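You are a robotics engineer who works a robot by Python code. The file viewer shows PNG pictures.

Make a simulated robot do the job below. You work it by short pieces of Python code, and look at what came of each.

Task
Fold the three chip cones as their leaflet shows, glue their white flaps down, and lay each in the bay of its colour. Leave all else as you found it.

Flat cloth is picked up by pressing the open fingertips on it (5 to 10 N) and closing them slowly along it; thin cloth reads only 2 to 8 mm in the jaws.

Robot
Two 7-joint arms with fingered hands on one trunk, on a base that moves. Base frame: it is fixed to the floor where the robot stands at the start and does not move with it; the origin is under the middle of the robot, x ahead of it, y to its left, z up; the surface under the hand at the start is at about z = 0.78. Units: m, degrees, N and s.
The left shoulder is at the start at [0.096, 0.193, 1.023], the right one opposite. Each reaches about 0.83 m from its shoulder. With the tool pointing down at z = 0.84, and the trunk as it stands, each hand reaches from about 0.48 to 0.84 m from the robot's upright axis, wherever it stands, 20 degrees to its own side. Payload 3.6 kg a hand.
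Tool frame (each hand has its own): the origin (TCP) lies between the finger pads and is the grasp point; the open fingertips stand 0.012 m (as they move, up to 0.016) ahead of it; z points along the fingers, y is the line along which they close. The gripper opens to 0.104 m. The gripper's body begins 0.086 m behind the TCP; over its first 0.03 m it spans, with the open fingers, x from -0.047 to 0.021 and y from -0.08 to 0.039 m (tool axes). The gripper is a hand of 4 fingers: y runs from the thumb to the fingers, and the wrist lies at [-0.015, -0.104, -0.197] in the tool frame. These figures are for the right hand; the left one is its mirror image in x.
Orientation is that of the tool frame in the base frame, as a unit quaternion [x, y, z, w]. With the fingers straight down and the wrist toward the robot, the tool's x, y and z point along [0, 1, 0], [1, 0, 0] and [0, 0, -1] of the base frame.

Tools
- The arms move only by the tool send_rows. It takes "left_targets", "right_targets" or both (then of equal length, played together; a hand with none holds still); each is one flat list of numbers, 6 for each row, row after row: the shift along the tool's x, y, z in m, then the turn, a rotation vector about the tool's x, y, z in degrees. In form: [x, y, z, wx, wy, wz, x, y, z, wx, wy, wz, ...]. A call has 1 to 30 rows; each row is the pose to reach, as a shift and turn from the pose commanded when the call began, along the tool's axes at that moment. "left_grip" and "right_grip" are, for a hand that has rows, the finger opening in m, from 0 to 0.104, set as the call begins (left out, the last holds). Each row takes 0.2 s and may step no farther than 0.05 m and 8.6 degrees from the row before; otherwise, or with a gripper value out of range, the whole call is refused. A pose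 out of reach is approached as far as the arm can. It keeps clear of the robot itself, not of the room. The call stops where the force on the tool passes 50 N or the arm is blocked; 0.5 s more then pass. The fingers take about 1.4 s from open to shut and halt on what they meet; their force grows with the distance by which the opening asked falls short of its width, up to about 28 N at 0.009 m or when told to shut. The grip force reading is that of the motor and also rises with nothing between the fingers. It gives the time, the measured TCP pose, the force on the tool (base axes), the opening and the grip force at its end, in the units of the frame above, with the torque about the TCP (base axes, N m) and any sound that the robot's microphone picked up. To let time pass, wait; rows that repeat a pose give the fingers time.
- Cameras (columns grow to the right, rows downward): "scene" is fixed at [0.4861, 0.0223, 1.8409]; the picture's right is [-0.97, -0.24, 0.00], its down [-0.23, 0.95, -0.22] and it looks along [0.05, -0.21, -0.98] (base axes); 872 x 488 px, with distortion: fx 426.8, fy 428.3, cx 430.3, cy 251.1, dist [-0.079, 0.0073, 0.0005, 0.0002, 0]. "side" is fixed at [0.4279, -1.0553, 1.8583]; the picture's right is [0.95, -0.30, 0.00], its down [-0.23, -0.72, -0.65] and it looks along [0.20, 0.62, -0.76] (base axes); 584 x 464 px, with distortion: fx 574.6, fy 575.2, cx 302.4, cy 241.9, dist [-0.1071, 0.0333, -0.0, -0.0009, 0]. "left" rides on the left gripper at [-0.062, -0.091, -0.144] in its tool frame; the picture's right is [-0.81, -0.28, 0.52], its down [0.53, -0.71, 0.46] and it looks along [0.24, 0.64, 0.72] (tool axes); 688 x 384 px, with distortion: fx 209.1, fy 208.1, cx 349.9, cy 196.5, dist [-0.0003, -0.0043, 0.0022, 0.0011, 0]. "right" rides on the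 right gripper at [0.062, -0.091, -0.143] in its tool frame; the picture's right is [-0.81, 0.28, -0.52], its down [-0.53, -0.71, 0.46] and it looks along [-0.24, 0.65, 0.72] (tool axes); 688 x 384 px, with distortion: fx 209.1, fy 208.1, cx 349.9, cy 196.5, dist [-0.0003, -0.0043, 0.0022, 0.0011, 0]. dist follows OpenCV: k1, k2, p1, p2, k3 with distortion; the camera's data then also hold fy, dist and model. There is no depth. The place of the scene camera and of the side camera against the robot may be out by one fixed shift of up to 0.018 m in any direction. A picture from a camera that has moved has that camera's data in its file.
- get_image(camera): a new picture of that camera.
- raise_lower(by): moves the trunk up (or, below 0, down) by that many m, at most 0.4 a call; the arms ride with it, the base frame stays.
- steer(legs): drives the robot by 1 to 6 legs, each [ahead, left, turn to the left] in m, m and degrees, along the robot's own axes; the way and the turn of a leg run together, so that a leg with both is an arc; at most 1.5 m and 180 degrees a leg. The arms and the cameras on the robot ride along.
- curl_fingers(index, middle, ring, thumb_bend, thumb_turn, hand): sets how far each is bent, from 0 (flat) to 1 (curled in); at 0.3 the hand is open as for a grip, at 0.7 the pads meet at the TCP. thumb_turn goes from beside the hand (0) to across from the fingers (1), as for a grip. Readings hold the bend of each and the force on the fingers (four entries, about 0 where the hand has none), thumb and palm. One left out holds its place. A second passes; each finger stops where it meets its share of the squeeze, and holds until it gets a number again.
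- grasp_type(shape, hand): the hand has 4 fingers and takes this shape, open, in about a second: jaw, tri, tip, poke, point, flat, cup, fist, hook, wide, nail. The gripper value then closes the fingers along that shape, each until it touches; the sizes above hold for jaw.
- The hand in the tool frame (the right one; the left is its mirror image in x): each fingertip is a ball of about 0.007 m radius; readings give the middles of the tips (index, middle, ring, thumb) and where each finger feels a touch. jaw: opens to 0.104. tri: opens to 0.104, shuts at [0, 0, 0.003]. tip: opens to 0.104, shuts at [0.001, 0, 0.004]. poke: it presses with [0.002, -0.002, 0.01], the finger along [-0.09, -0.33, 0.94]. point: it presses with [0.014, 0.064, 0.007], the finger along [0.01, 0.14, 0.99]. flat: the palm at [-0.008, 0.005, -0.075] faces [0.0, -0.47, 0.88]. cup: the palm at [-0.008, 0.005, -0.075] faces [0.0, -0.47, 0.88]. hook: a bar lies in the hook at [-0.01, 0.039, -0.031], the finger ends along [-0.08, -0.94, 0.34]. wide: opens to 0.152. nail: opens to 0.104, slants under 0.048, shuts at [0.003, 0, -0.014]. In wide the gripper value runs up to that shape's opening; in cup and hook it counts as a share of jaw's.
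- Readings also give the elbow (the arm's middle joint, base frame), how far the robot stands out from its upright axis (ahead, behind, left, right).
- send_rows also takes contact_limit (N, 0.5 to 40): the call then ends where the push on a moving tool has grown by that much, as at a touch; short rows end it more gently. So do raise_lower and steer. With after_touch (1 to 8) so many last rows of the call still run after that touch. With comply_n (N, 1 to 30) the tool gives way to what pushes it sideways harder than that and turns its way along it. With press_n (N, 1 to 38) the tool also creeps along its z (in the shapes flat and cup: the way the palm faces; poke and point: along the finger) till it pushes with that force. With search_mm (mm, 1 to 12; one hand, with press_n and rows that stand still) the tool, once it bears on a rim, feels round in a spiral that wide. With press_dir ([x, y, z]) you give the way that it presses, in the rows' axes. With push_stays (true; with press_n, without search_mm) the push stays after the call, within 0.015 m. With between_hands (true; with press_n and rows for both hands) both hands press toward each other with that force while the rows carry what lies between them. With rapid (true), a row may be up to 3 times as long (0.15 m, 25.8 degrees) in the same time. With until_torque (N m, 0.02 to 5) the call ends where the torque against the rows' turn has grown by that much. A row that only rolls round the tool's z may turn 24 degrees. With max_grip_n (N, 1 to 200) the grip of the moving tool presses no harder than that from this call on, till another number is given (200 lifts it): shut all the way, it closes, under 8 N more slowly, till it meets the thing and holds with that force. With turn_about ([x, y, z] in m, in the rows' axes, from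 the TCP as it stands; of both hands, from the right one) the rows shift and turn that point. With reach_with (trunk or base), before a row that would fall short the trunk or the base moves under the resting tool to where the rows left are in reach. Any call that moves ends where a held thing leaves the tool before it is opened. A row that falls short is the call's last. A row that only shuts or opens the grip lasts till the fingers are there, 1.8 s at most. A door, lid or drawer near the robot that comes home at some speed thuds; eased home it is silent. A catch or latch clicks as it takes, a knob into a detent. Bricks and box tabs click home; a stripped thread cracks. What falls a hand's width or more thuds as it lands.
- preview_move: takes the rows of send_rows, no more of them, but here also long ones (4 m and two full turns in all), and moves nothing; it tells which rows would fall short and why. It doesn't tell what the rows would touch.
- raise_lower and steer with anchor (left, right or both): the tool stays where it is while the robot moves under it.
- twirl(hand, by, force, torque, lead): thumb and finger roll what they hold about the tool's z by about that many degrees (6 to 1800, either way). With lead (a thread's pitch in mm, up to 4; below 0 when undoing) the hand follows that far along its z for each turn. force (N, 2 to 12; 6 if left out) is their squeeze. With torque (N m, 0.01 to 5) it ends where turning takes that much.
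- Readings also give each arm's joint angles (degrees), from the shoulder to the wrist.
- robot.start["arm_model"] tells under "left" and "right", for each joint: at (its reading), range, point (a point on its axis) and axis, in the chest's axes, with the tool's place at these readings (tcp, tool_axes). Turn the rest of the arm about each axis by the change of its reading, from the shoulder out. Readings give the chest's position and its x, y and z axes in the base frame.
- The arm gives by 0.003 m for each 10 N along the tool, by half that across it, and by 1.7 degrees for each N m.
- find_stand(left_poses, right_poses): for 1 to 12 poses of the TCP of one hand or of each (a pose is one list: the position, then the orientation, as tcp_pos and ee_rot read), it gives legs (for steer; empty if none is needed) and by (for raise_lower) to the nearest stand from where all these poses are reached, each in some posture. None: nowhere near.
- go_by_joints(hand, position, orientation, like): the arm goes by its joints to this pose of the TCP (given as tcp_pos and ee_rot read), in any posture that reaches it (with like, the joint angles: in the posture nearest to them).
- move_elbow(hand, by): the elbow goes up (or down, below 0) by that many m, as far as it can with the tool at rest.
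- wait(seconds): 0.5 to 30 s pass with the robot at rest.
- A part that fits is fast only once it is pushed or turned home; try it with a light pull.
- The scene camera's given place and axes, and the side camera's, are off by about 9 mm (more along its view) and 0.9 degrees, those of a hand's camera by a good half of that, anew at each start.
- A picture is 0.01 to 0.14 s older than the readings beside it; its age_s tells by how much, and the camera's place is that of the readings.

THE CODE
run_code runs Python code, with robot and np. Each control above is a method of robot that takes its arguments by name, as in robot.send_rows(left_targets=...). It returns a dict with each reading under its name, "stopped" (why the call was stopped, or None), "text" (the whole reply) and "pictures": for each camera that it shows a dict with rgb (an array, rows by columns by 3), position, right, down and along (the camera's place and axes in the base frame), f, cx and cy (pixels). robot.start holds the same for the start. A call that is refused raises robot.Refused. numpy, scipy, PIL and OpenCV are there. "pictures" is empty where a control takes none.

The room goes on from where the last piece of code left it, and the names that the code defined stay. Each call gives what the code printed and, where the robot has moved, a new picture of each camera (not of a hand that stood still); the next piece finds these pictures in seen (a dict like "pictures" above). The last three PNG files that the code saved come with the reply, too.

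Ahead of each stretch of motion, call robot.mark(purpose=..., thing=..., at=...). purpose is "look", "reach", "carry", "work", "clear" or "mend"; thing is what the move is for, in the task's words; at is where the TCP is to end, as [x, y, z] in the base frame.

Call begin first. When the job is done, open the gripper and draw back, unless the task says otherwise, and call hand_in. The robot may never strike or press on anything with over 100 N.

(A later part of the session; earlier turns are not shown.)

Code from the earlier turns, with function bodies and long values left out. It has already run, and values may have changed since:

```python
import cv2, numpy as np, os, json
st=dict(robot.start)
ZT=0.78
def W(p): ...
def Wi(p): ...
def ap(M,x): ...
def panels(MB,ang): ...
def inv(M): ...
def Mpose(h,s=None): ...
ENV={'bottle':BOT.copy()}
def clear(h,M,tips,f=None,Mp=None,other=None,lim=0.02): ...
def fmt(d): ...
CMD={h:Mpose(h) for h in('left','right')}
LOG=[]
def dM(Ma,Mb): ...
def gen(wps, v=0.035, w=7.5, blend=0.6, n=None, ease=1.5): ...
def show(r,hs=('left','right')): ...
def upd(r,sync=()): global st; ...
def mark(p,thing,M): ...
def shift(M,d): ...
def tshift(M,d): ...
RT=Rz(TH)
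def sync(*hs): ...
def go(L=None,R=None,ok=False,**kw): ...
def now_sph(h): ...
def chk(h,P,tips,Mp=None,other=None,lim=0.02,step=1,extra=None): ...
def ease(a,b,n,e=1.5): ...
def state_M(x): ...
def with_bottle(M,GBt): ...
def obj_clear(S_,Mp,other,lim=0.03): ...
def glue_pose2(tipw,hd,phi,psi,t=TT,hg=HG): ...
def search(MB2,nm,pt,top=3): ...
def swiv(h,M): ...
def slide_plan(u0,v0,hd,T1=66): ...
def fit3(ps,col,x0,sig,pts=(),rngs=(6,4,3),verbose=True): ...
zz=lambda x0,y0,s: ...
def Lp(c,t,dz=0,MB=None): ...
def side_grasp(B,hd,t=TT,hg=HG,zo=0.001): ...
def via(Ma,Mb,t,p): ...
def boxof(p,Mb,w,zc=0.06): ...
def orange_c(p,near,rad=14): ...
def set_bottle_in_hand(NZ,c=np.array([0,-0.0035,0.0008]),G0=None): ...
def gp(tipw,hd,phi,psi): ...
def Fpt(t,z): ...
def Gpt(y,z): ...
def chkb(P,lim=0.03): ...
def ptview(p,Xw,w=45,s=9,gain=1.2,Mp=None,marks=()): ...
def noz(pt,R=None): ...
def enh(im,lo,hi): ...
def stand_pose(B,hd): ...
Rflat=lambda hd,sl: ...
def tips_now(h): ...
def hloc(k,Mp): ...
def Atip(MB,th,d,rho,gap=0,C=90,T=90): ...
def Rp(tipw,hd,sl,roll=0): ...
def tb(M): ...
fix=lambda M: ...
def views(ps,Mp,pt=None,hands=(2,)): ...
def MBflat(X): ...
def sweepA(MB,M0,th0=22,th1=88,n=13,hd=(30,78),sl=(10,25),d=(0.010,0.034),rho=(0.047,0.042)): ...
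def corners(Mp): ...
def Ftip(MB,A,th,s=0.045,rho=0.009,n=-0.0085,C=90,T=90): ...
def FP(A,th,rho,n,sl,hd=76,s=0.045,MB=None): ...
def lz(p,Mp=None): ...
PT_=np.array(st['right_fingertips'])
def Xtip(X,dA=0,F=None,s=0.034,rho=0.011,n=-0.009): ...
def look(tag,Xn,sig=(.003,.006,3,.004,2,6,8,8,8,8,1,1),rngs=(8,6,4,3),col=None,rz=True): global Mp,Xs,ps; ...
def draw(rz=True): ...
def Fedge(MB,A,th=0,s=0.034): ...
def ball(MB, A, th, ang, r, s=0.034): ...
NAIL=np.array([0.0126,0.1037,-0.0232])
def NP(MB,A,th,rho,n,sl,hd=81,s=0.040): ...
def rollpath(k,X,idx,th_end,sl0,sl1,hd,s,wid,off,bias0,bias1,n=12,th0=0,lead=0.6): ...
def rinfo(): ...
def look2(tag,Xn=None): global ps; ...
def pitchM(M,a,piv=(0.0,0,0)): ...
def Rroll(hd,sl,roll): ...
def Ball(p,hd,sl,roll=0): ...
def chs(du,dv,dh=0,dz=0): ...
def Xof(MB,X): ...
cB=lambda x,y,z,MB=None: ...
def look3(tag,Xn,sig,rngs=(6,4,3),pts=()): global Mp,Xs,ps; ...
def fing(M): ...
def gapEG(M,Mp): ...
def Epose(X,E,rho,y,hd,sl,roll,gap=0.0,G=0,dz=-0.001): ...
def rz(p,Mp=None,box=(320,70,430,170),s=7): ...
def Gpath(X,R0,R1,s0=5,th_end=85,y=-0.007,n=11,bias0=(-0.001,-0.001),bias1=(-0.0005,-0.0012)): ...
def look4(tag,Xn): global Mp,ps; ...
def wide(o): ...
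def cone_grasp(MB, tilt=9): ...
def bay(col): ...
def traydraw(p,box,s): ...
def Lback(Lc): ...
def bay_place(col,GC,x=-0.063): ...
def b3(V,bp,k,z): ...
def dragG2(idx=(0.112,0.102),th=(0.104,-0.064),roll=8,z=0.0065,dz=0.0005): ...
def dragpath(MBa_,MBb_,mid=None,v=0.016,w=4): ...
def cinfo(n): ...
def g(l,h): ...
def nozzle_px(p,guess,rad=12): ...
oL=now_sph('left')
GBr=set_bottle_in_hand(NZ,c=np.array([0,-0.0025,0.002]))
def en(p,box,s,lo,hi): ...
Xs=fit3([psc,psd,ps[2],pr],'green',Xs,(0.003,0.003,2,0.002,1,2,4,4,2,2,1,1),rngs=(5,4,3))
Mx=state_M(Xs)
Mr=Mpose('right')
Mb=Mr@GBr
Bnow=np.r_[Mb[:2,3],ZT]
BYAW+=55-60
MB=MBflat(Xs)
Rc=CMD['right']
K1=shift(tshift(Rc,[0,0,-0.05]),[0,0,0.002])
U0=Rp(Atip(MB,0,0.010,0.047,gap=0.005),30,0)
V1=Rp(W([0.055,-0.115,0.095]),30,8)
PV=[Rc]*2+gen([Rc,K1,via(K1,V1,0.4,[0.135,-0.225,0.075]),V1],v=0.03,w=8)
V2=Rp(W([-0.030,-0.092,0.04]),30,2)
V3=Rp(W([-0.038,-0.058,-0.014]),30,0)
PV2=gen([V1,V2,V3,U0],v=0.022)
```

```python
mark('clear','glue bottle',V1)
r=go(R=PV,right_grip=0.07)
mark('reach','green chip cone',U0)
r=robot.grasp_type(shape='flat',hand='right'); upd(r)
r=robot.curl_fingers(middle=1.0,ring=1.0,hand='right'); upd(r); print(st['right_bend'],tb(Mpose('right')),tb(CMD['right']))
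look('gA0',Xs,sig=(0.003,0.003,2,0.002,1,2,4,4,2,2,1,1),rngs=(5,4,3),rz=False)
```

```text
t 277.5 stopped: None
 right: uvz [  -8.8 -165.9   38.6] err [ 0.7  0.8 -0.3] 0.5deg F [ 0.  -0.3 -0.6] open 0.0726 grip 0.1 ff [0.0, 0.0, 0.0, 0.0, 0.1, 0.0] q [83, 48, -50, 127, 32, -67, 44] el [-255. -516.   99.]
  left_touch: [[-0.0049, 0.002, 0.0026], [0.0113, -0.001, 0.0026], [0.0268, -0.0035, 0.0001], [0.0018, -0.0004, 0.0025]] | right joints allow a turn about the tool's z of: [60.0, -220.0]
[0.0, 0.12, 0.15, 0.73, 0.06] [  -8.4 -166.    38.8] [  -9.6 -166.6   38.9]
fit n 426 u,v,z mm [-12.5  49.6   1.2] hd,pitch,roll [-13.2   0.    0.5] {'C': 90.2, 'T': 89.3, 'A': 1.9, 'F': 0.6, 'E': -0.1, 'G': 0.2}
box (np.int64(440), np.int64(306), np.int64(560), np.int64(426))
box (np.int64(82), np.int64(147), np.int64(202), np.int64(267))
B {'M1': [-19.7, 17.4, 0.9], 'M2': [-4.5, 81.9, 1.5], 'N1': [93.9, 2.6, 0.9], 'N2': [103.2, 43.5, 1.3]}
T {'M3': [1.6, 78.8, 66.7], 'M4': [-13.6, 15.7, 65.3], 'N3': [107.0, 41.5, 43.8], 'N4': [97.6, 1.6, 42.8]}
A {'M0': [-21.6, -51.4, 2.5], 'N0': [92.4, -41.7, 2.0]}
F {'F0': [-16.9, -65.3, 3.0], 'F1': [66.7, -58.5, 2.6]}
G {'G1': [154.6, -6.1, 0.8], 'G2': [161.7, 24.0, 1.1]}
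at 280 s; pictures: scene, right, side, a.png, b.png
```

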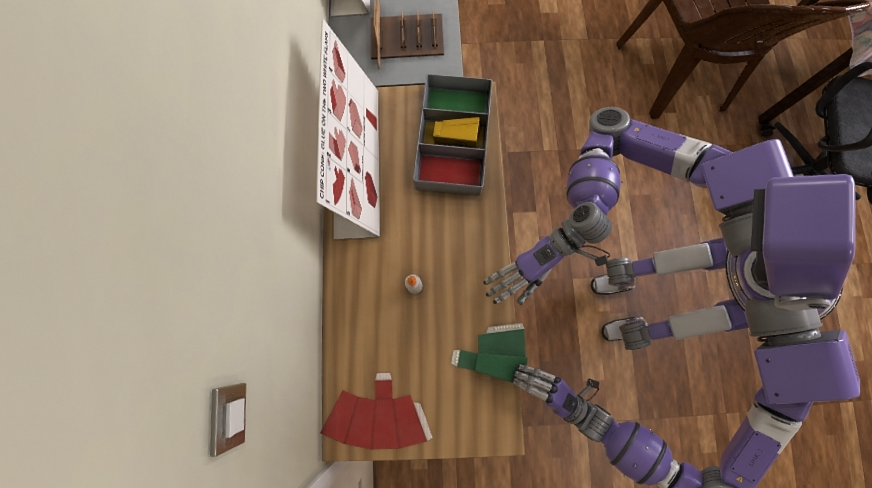

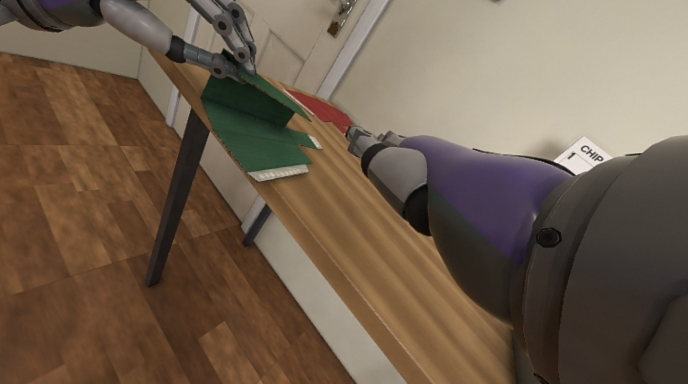

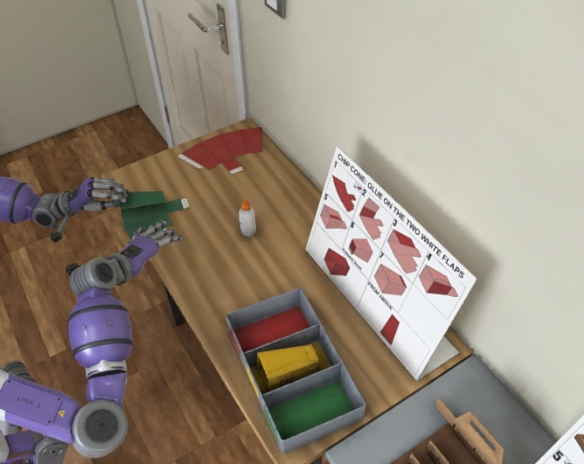

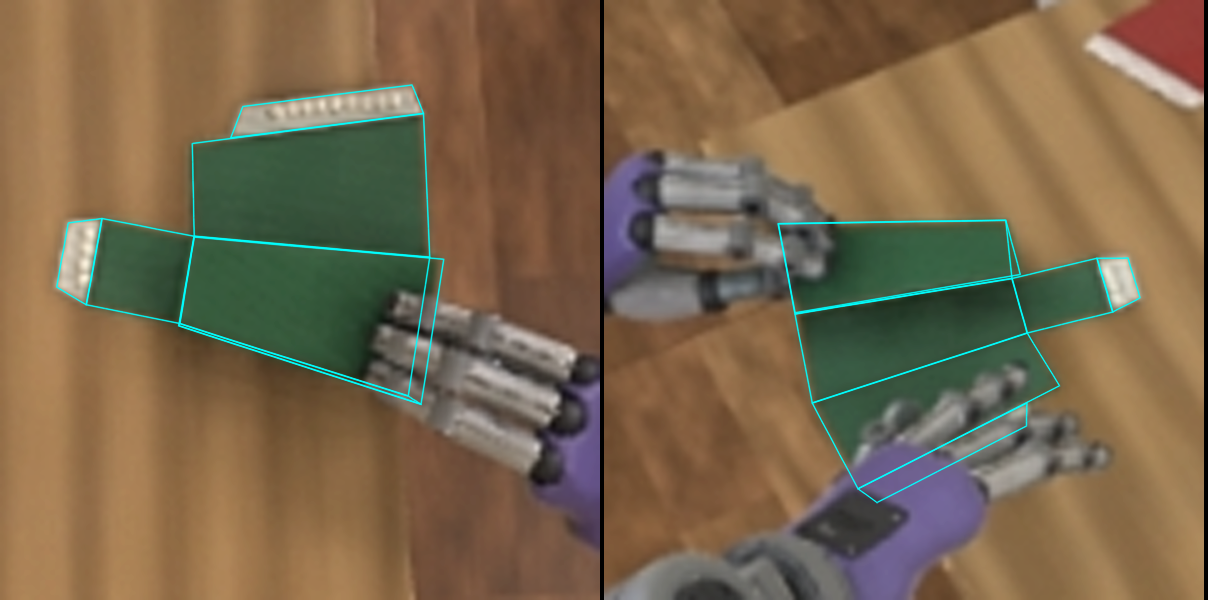

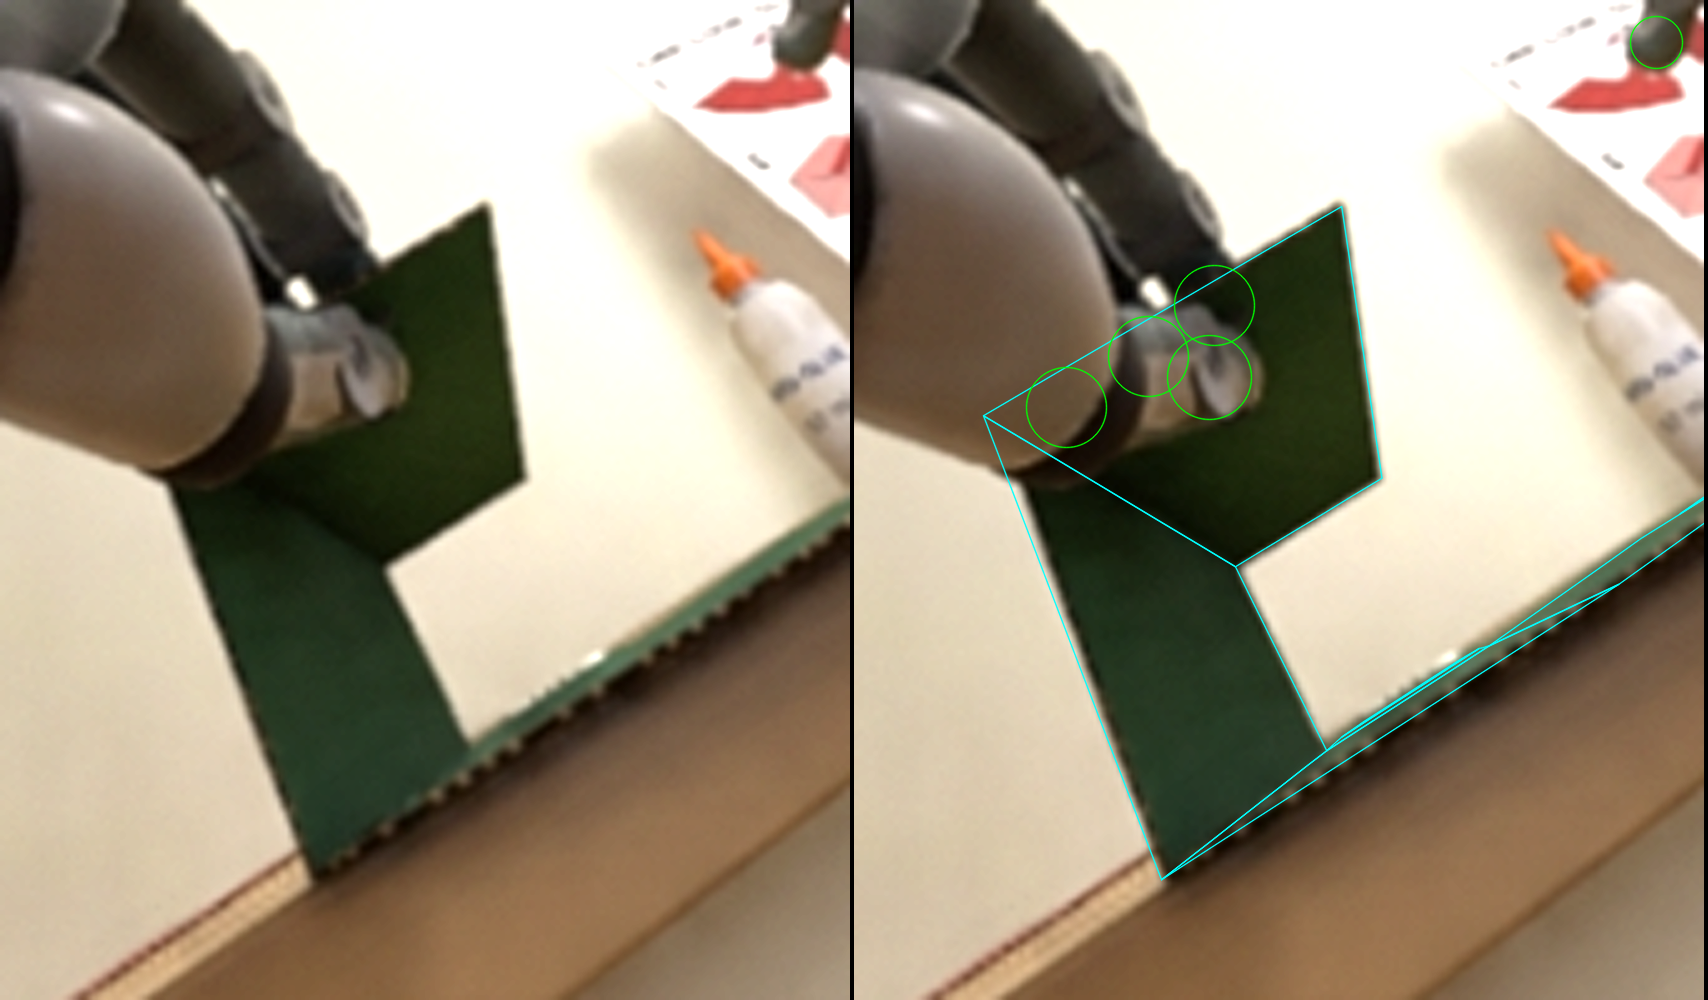

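```python
for l in LOG[-2:]+LOG[47:51]:
    print(l['right_bend'],np.array(l['right_fingertips']).round(3).tolist(),l['right_finger forces'],l['right_shape'])
print(LOG[-1]['text'][:1500])
```

```text
[0.01, 0.05, 0.05, 0.33, 0.16] [[0.012, 0.095, -0.021], [-0.01, 0.1, -0.012], [-0.032, 0.092, -0.019], [0.047, 0.053, -0.044]] [0.0, 0.0, 0.0, 0.1, 0.0, 0.0] flat
[0.0, 0.12, 0.15, 0.73, 0.06] [[0.011, 0.097, -0.025], [-0.01, 0.088, -0.003], [-0.037, 0.079, -0.008], [0.04, 0.056, -0.047]] [0.0, 0.1, 0.0, 0.1, 0.0, 0.0] fingers
[0.43, 0.43, 0.43, 0.43, 0.99] [[0.005, 0.042, 0.003], [-0.011, 0.043, 0.004], [-0.028, 0.042, 0.001], [-0.001, -0.043, 0.003]] [0.1, 0.0, 0.0, 0.0, 0.0, 0.1] wide
[0.05, 0.03, 0.06, 0.34, 0.22] [[0.011, 0.092, -0.02], [-0.011, 0.103, -0.016], [-0.032, 0.091, -0.018], [0.045, 0.053, -0.046]] [0.0, 0.0, 0.0, 0.0, 0.1, 0.1] flat
[0.01, 0.39, 0.46, 0.34, 0.11] [[0.013, 0.096, -0.025], [-0.011, 0.046, 0.009], [-0.031, 0.037, 0.003], [0.041, 0.057, -0.05]] [0.0, 0.1, 0.0, 0.1, 0.1, 0.0] fingers
[0.01, 0.92, 0.92, 0.34, 0.15] [[0.013, 0.096, -0.025], [-0.01, -0.018, -0.042], [-0.023, -0.022, -0.047], [0.041, 0.057, -0.05]] [0.3, 0.1, 0.1, 0.1, 0.1, 0.0] fingers
time_s: 279.7
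left_tcp_pos: [0.3038, 0.0444, 0.8436]
left_ee_rot: [0.651, 0.444, 0.408, 0.462]
left_wrist_force: [-0.1, 0.1, 1.0]
left_mean force: [0.21, -0.16, 0.92]
left_wrist_torque: [0.03, -0.02, 0.04]
left_opening: 0.0
left_grasp_force: 17.5
left_shape: jaw
left_bend: [0.7, 0.71, 0.71, 0.7, 1.0]
left_finger forces: [10.2, 5.8, 1.1, 0.0, 16.4, 0.0]
left_fingertips: [[-0.004, 0.006, 0.0037], [0.0107, 0.0039, 0.0036], [0.027, 0.0012, 0.0], [0.0008, -0.0059, 0.0032]]
left_touch: [[-0.0056, 0.0022, 0.0028], [0.0118, -0.0008, 0.0031], [0.0268, -0.0038, 0.0005], [0.0024, -0.0011, 0.0036]]
left_joint angles: [80.2, 57.5, -72.5, 102.9, -112.4, -39.4, 165.5]
left_elbow: [-0.158, 0.2074, 0.8907]
right_tcp_pos: [0.3448, -0.1612, 0.8188]
right_ee_rot: [0.371, 0.912, 0.164, 0.066]
right_wrist_force: [0.9, 0.4, 0.0]
right_mean force: [0.14, -0.08, 0.22]
right_wrist_torque: [-0.01, -0.02, 0.0]
right_opening: 0.0391
right_grasp_force: 0.0
right_shape: fingers
right_bend: [0.0, 0.12, 0.15, 0.73, 0.06]
right_finger forces: [0.0, 0.1, 0.0, 0.1, 0.0, 0.0]
right_fingertips: [[0.0112, 0.0968, -0.0253], [-0.0105, 0.0876, -0.0034], [-0.0369, 0.0787, -0.008], [0.0396, 0.0557, -0.0469]]
right_joint angles: [82.9, 47.9, -49.5, 127.2, 31.7, -66.5, 43.6]
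right_elbow: [0.1988, -0.5633, 0.8787]
trunk travel left (down, up): [-0.247, 0.289]
robot x, y, heading: [-0.2084, -0.2883, 22.3]
stands out: [0.649, 0.292, 0.513, 0.484]
chest position: [-0.1333, -0.2576, 1.032]
chest axes: [[0.7399, 0.3044, -0.599
at 280 s; pictures: none, as the robot has not moved
```

```python
Ml=Mpose('left'); Mx=state_M(Xs); MB=MBflat(Xs)
zl_=RT.T@Ml[:3,2]; xl_=RT.T@Ml[:3,0]
print('hd %.1f pitch %.1f roll %.1f'%(np.degrees(np.arctan2(zl_[1],zl_[0])),np.degrees(np.arcsin(zl_[2])),np.degrees(np.arcsin(xl_[2]))))
for nm,t in (('tip .35',[0.006,-0.0503,0.0032]),('tip pressed',[0.009,-0.0601,-0.0005]),('touch',[0.0068,-0.0683,0.0058]),('free .29',[0.001,-0.0615,0.002])):
    X=ap(Ml,t); print(nm,(Wi(X)*1e3).round(1),(ap(inv(MB),X)*1e3).round(1))
print([(ap(inv(Mx['T']),ap(Ml,t))*1e3).round(1) for t in st['left_fingertips']])
```

```text
hd -29.5 pitch -13.9 roll 6.9
tip .35 [ 4.4 58.1 15.1] [14.5 12.2 14.1]
tip pressed [ 1.4 64.6  6.9] [10.1 17.8  5.9]
touch [ 4.4 61.6 -2.7] [13.7 15.6 -3.7]
free .29 [-0.8 57.   4. ] [9.7 9.9 3. ]
[array([ 44.3, 127.2,  -5.3]), array([ 42.1, 112.5,  -5.6]), array([36.2, 96.7, -5.6]), array([ 42.4, 120.8,   5.7])]
at 280 s; pictures: none, as the robot has not moved
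```

```python
mark('work','green chip cone',Mpose('left'))
r=robot.curl_fingers(thumb_bend=0.31,hand='left'); upd(r); show(r)
print(st['left_bend'],st['left_fingertips'],st['right_bend'])
Ml=Mpose('left'); print((Wi(ap(Ml,st['left_fingertips'][3]))*1e3).round(1))
```

```text
t 281.0 stopped: None
 left: uvz [ 6.1 43.1 63.7] err [ 0.4  0.7 -0.5] 0.2deg F [0.4 0.4 0.4] open 0.0473 grip 0.4 ff [0.3, 0.5, 0.3, 0.0, 0.0, 0.0] q [80, 58, -72, 103, -112, -39, 166] el [-397.  322.  111.]
 right: uvz [  -8.4 -166.    38.8] err [ 1.2  0.6 -0.1] 0.7deg F [-0.2 -1.1  0.4] open 0.0391 grip 0.0 ff [0.0, 0.0, 0.0, 0.1, 0.1, 0.0] q [83, 48, -50, 127, 32, -66, 44] el [-255. -516.   99.]
  left_mean force: [-0.18, 0.16, 1.1] | left_touch: [-, [0.0108, -0.0029, 0.0033], -, -] | right_mean force: [-0.03, -0.18, 0.18]
[0.7, 0.71, 0.71, 0.32, 1.0] [[-0.004, 0.006, 0.0037], [0.0107, 0.0039, 0.0036], [0.028, 0.002, 0.0], [0.0079, -0.0543, 0.0017]] [0.0, 0.24, 0.3, 0.73, 0.15]
[ 3.6 61.3 12. ]
at 281 s; pictures: scene, left, side
```

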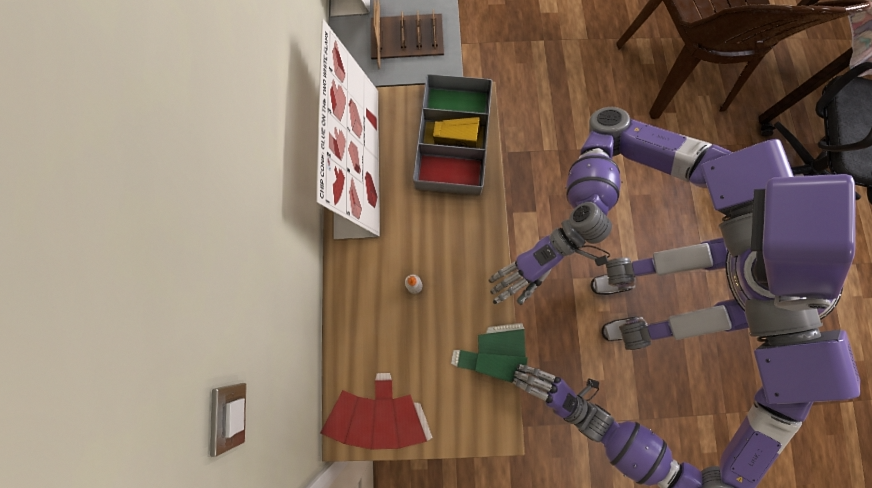

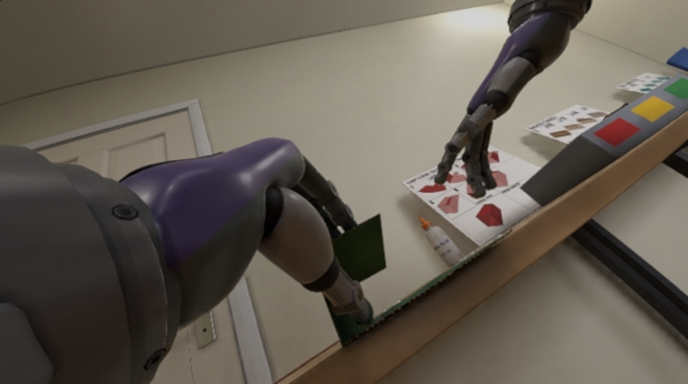

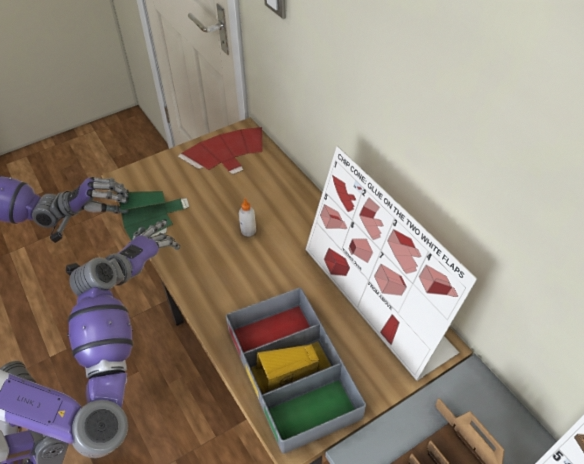

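```python
U0=Rp(Atip(MB,0,0.010,0.047,gap=0.005),30,0)
PV2=gen([CMD['right'],V2,V3,U0],v=0.022)
mark('reach','green chip cone',U0)
r=go(R=PV2,max_grip_n=200); show(r,('left',))
print(st['left_bend'],st['left_fingertips'],st['right_bend'])
Ml=Mpose('left'); print((Wi(ap(Ml,st['left_fingertips'][3]))*1e3).round(1),(Wi(ap(Mpose('right'),st['right_fingertips'][0]))*1e3).round(1))
look('gA1',Xs,sig=(0.003,0.003,2,0.002,1,2,4,4,2,2,1,1),rngs=(5,4,3),rz=False)
```

```text
t 283.9 stopped: None
 right: uvz [-69.6 -76.2 -81.1] err [-1.5  2.2 -1.6] 0.2deg F [0.  0.  0.6] open 0.0388 grip 0.0 ff [0.0, 0.1, 0.0, 0.1, 0.1, 0.0] q [62, 33, -60, 124, -10, -59, 54] el [-308. -454.   -3.]
  left_touch: [-, [0.0109, -0.003, 0.0032], [0.0274, -0.0047, 0.0008], -] | right joints allow a turn about the tool's z of: [110.0, -70.0]
t 283.9 stopped: None
 left: uvz [ 6.1 43.1 63.6] err [ 0.4  0.7 -0.6] 0.2deg F [ 0.6 -0.9  0.2] open 0.0477 grip 0.6 ff [0.2, 0.5, 0.4, 0.0, 0.0, 0.1] q [80, 58, -72, 103, -112, -39, 166] el [-397.  322.  111.]
  left_touch: [-, [0.0109, -0.003, 0.0032], [0.0274, -0.0047, 0.0008], -] | right joints allow a turn about the tool's z of: [110.0, -70.0]
[0.7, 0.71, 0.71, 0.33, 1.0] [[-0.004, 0.006, 0.0037], [0.0107, 0.0039, 0.0036], [0.028, 0.002, 0.0], [0.0079, -0.0543, 0.0017]] [0.0, 0.89, 0.92, 0.34, 0.21]
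[ 3.6 61.3 11.9] [-11.4 -29.7 -13.3]
fit n 328 u,v,z mm [-12.5  49.9   0.6] hd,pitch,roll [-12.8   1.   -0.8] {'C': 90.6, 'T': 89.2, 'A': 1.1, 'F': 0.6, 'E': 0.1, 'G': 0.2}
box (np.int64(439), np.int64(306), np.int64(559), np.int64(426))
box (np.int64(82), np.int64(147), np.int64(202), np.int64(267))
B {'M1': [-19.5, 17.7, 1.0], 'M2': [-4.7, 82.2, 0.1], 'N1': [94.2, 3.8, -1.2], 'N2': [103.2, 44.7, -1.8]}
T {'M3': [2.7, 80.0, 65.3], 'M4': [-12.1, 16.8, 65.0], 'N3': [107.9, 43.3, 40.7], 'N4': [98.8, 3.3, 40.5]}
A {'M0': [-20.7, -51.1, 3.0], 'N0': [93.1, -40.6, 0.1]}
F {'F0': [-16.0, -65.0, 3.5], 'F1': [67.6, -57.6, 1.3]}
G {'G1': [155.0, -4.5, -2.2], 'G2': [161.8, 25.6, -2.6]}
at 284 s; pictures: scene, right, side, a.png, b.png
```

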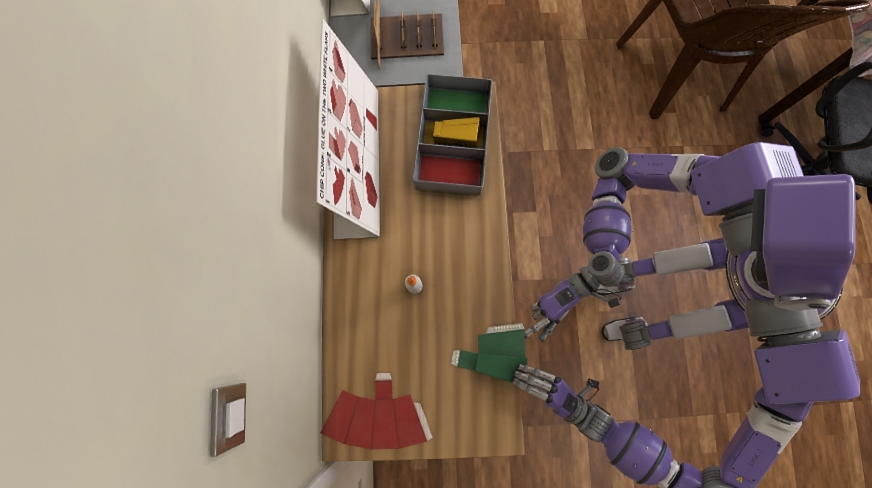

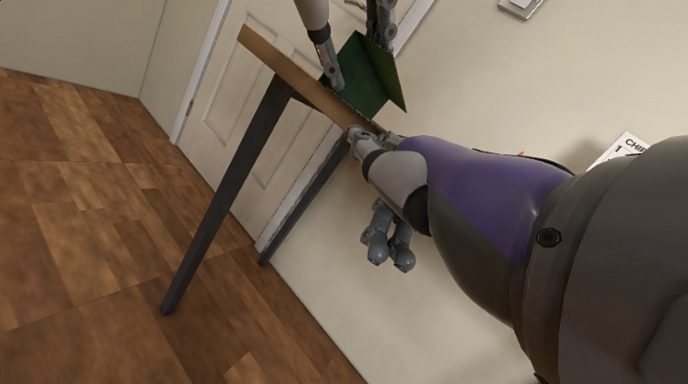

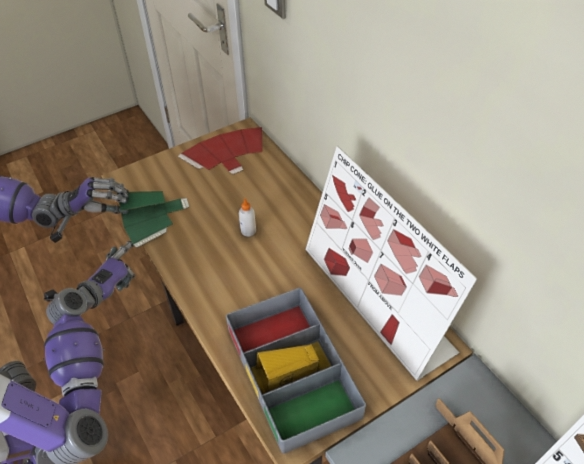

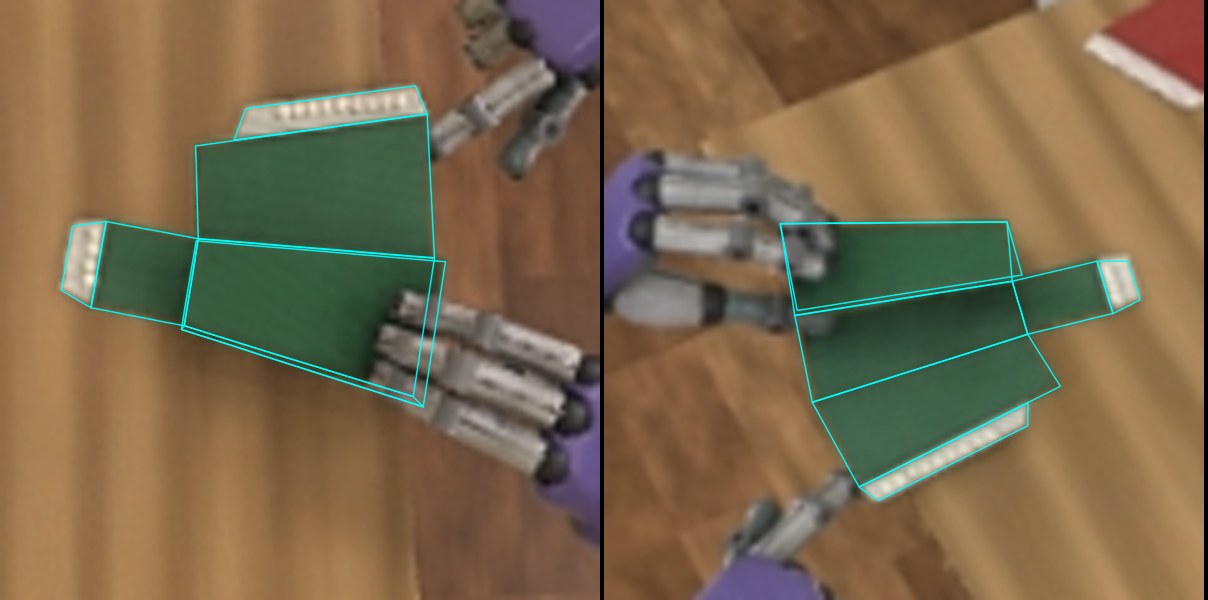

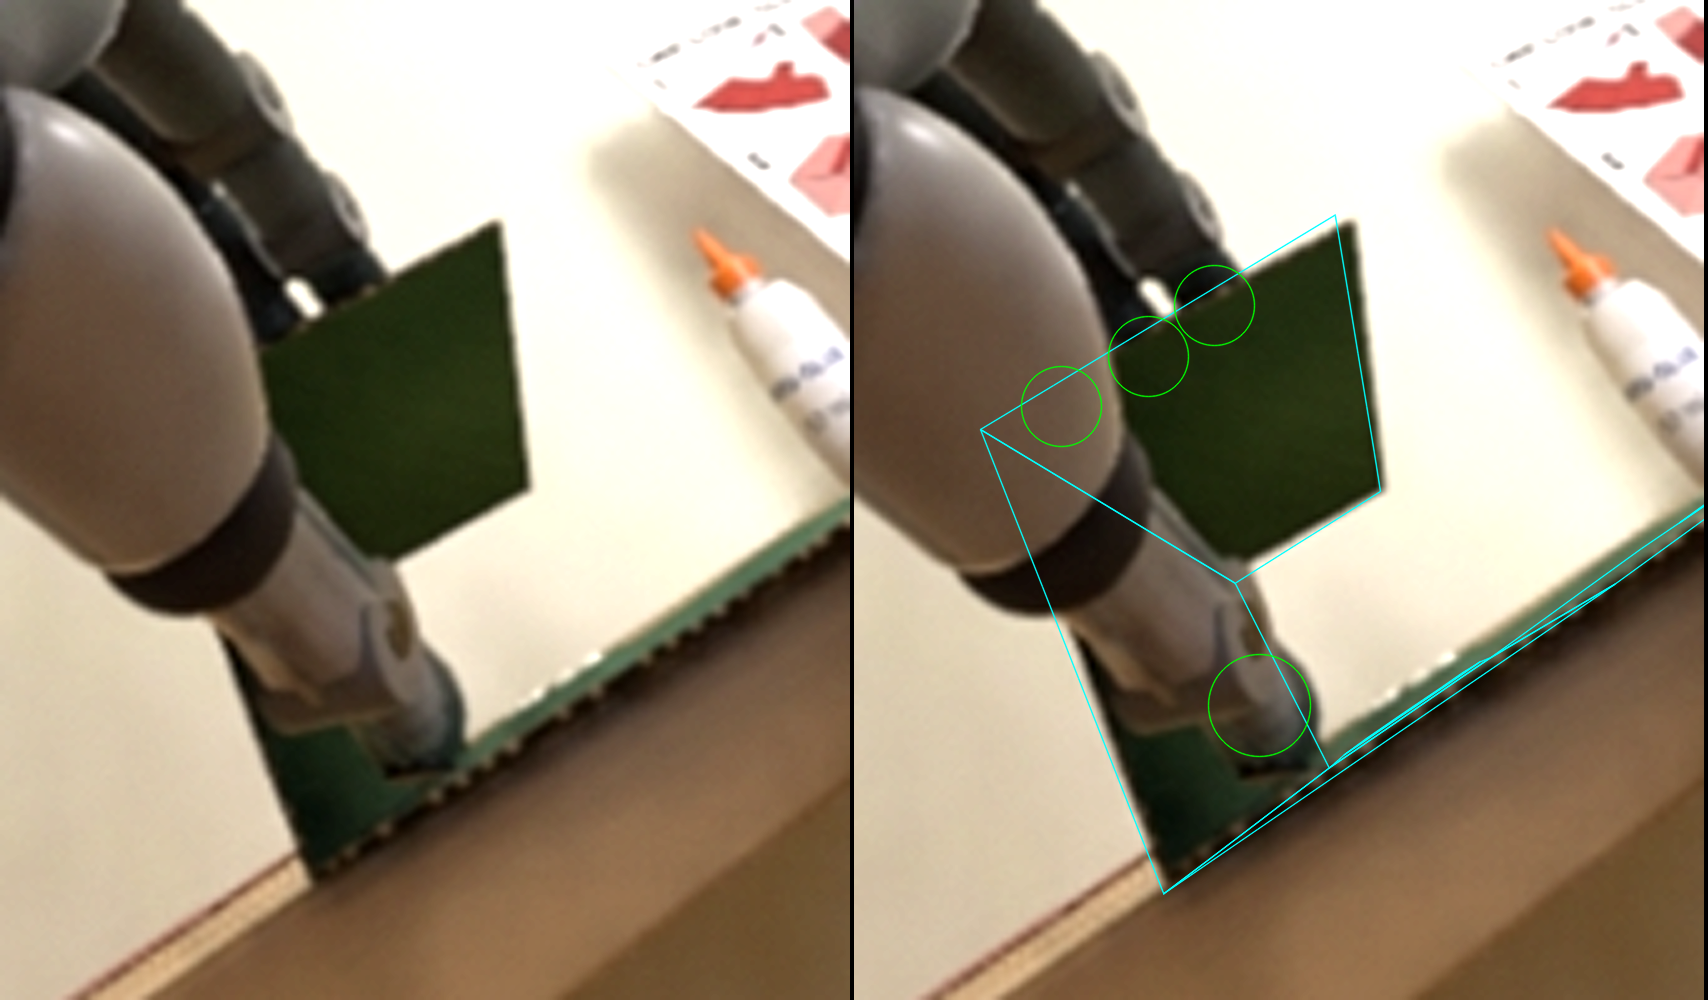

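```python
mark('work','green chip cone',Mpose('left'))
r=robot.curl_fingers(thumb_bend=0.29,hand='left'); upd(r); show(r)
print(st['left_bend'],st['left_fingertips'],st['right_bend'])
Ml=Mpose('left'); print((Wi(ap(Ml,st['left_fingertips'][3]))*1e3).round(1))
```

```text
t 285.2 stopped: None
 left: uvz [ 6.8 42.7 65.5] err [1.1 0.3 1.3] 0.5deg F [0.9 1.2 4.1] open 0.0502 grip 2.0 ff [0.4, 0.1, 0.0, 0.0, 4.0, 0.0] q [80, 58, -72, 103, -112, -39, 166] el [-395.  322.  109.]
 right: uvz [-69.6 -76.5 -81.1] err [-1.6  1.9 -1.6] 0.2deg F [-1.   0.2  0.1] open 0.0391 grip 0.1 ff [0.1, 0.1, 0.0, 0.0, 0.1, 0.0] q [62, 33, -60, 124, -10, -59, 54] el [-304. -457.   -4.]
  left_mean force: [0.44, 0.22, 3.8] | left_touch: [[-0.006, 0.0, 0.0041], -, -, [0.0031, -0.0655, 0.0071]] | right_mean force: [-0.19, -0.08, 0.23]
[0.7, 0.71, 0.71, 0.35, 1.0] [[-0.004, 0.006, 0.0037], [0.0126, 0.0029, 0.0034], [0.0282, 0.0011, -0.0001], [0.007, -0.0584, 0.0013]] [0.0, 0.97, 1.0, 0.33, 0.25]
[ 3.3 61.4  9.8]
at 286 s; pictures: scene, side
```

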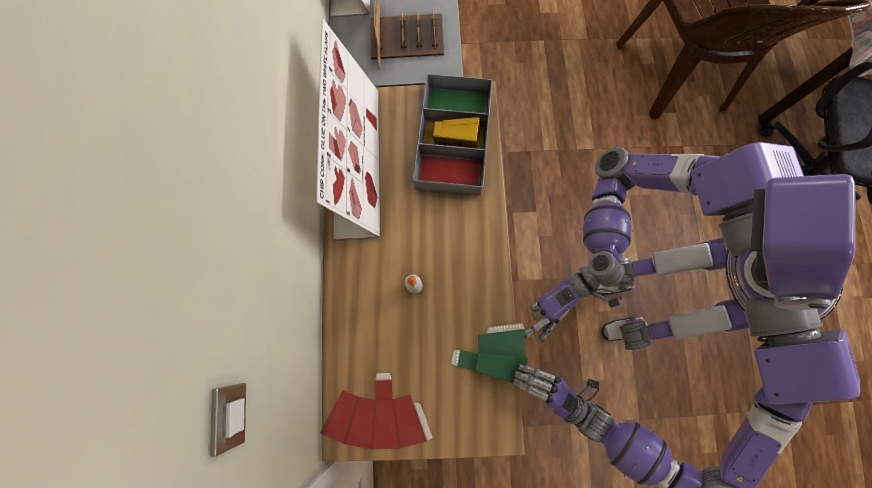

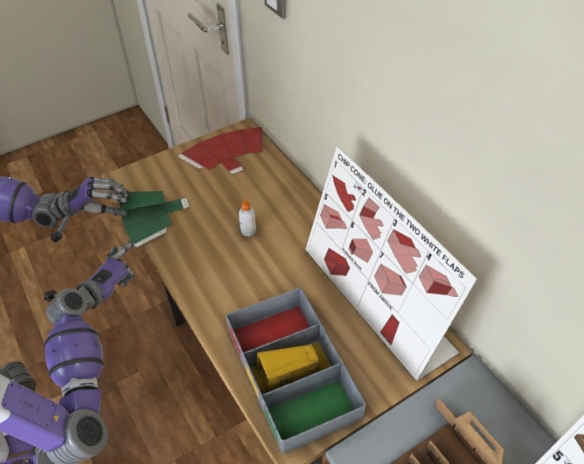

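```python
Xs[3:6]=[0.001,0,0]; Xs[2]=-13.0; MB=MBflat(Xs)
oL=now_sph('left'); tr=PT_
def Apath(MB,th1=85,n=14):
    P=[];TH_=[]
    for t in ease(0,1,n):
        th=th1*t
        P.append(Rp(Atip(MB,th,0.010+0.014*t**1.5,0.047-0.003*t),30+45*t**1.3,20*t)); TH_.append(th)
    return P,TH_
PA,THA=Apath(MB)
PA0=[Rp(Atip(MB,0,0.010,0.047,gap=0.002),30,0)]
chk('right',PA0+PA,tr,other=oL)
for m,th in list(zip(PA,THA))[::2]+[(PA[-1],THA[-1])]:
    print(round(th),(Wi(ap(m,PT_[0]))*1e3).round(0),fmt(clear('right',m,tr,Mp=panels(MB,dict(C=90,T=89,A=th)),other=oL,lim=0.02)))
print(max(dM(a,b)[1] for a,b in zip(PA,PA[1:])))
```

```text
right 15 rows margin 18 maxstep 7 (array([ 62.,  33., -59., 124.,  -9., -60.,  54.]), array([ 89.,  28., -44.,  96.,  72., -72., -21.]))
    table:3(idx7@2)
2 [-11. -31.  -6.] table:4(idx7) A:-3(idx6) F:4(idx5)
16 [-10. -31.   5.] table:4(idx7) A:-2(idx5) F:1(idx5)
29 [ -8. -28.  16.] table:11(idx7) A:-1(idx5) F:0(idx5)
42 [ -5. -24.  25.] table:19(idx7) A:1(idx7) F:3(idx5)
56 [ -2. -17.  34.] A:1(idx7) F:7(idx5)
69 [ 2. -9. 40.] A:1(idx7) F:10(idx6)
83 [ 7.  0. 44.] T:15(idx7) A:1(idx7) F:12(idx6)
85 [ 7.  2. 44.] T:13(idx7) A:1(idx7) F:12(idx6)
4.792247170298921
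at 286 s; pictures: none, as the robot has not moved
```

```python
Lc=CMD['left']; Ld=shift(Lc,[0,0,-0.002])
P=PA0+PA
mark('work','green chip cone',P[-1])
r=go(L=[Ld]*len(P),R=P)
Xn=Xs.copy(); Xn[8]=83
look('gA2',Xn,sig=(0.003,0.003,2,0.002,1,2,4,4,8,8,1,1),rngs=(7,5,4,3),rz=True)
```

```text
t 289.1 stopped: None
 left: uvz [ 5.8 41.3 62.8] err [ 0.1 -1.2  0.6] 0.3deg F [ 0.6 -0.7  3.4] open 0.0475 grip 1.2 ff [0.1, 0.1, 0.0, 0.0, 2.5, 0.0] q [80, 57, -72, 103, -112, -40, 166] el [-396.  321.  106.]
 right: uvz [ -4.9 -90.    5.3] err [-0.5 -0.2 -0.9] 0.5deg F [ 0.7  0.4 -0.4] open 0.0389 grip 0.2 ff [0.5, 0.1, 0.0, 0.1, 0.1, 0.1] q [103, 37, -66, 96, 84, -56, -17] el [-190. -457.  144.]
  left_touch: [-, -, -, [0.0069, -0.0622, 0.0078]] | right_touch: [[0.0163, 0.1044, -0.0241], -, -, -] | left joints allow a turn about the tool's z of: [110.0, -200.0] | right joints allow a turn about the tool's z of: [180.0, -140.0]
fit n 124 u,v,z mm [-11.9  47.6   2. ] hd,pitch,roll [-9.8 -0.8 -0. ] {'C': 92.5, 'T': 86.9, 'A': 85.9, 'F': 2.0, 'E': 0.3, 'G': 0.2}
box (np.int64(439), np.int64(307), np.int64(559), np.int64(427))
box (np.int64(82), np.int64(146), np.int64(202), np.int64(266))
B {'M1': [-17.2, 15.1, 2.0], 'M2': [-5.8, 80.3, 2.0], 'N1': [97.1, 7.2, 3.7], 'N2': [103.9, 48.5, 3.6]}
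T {'M3': [-1.2, 76.0, 67.3], 'M4': [-12.0, 11.9, 66.6], 'N3': [106.8, 45.7, 46.2], 'N4': [100.2, 5.3, 45.7]}
A {'M0': [-11.4, 9.9, 70.4], 'N0': [100.5, 3.9, 47.8]}
F {'F0': [-5.2, 9.1, 83.7], 'F1': [76.9, 4.6, 67.4]}
G {'G1': [158.2, 2.1, 4.9], 'G2': [163.5, 32.6, 4.9]}
at 289 s; pictures: scene, right, side, a.png, b.png, c.png
```

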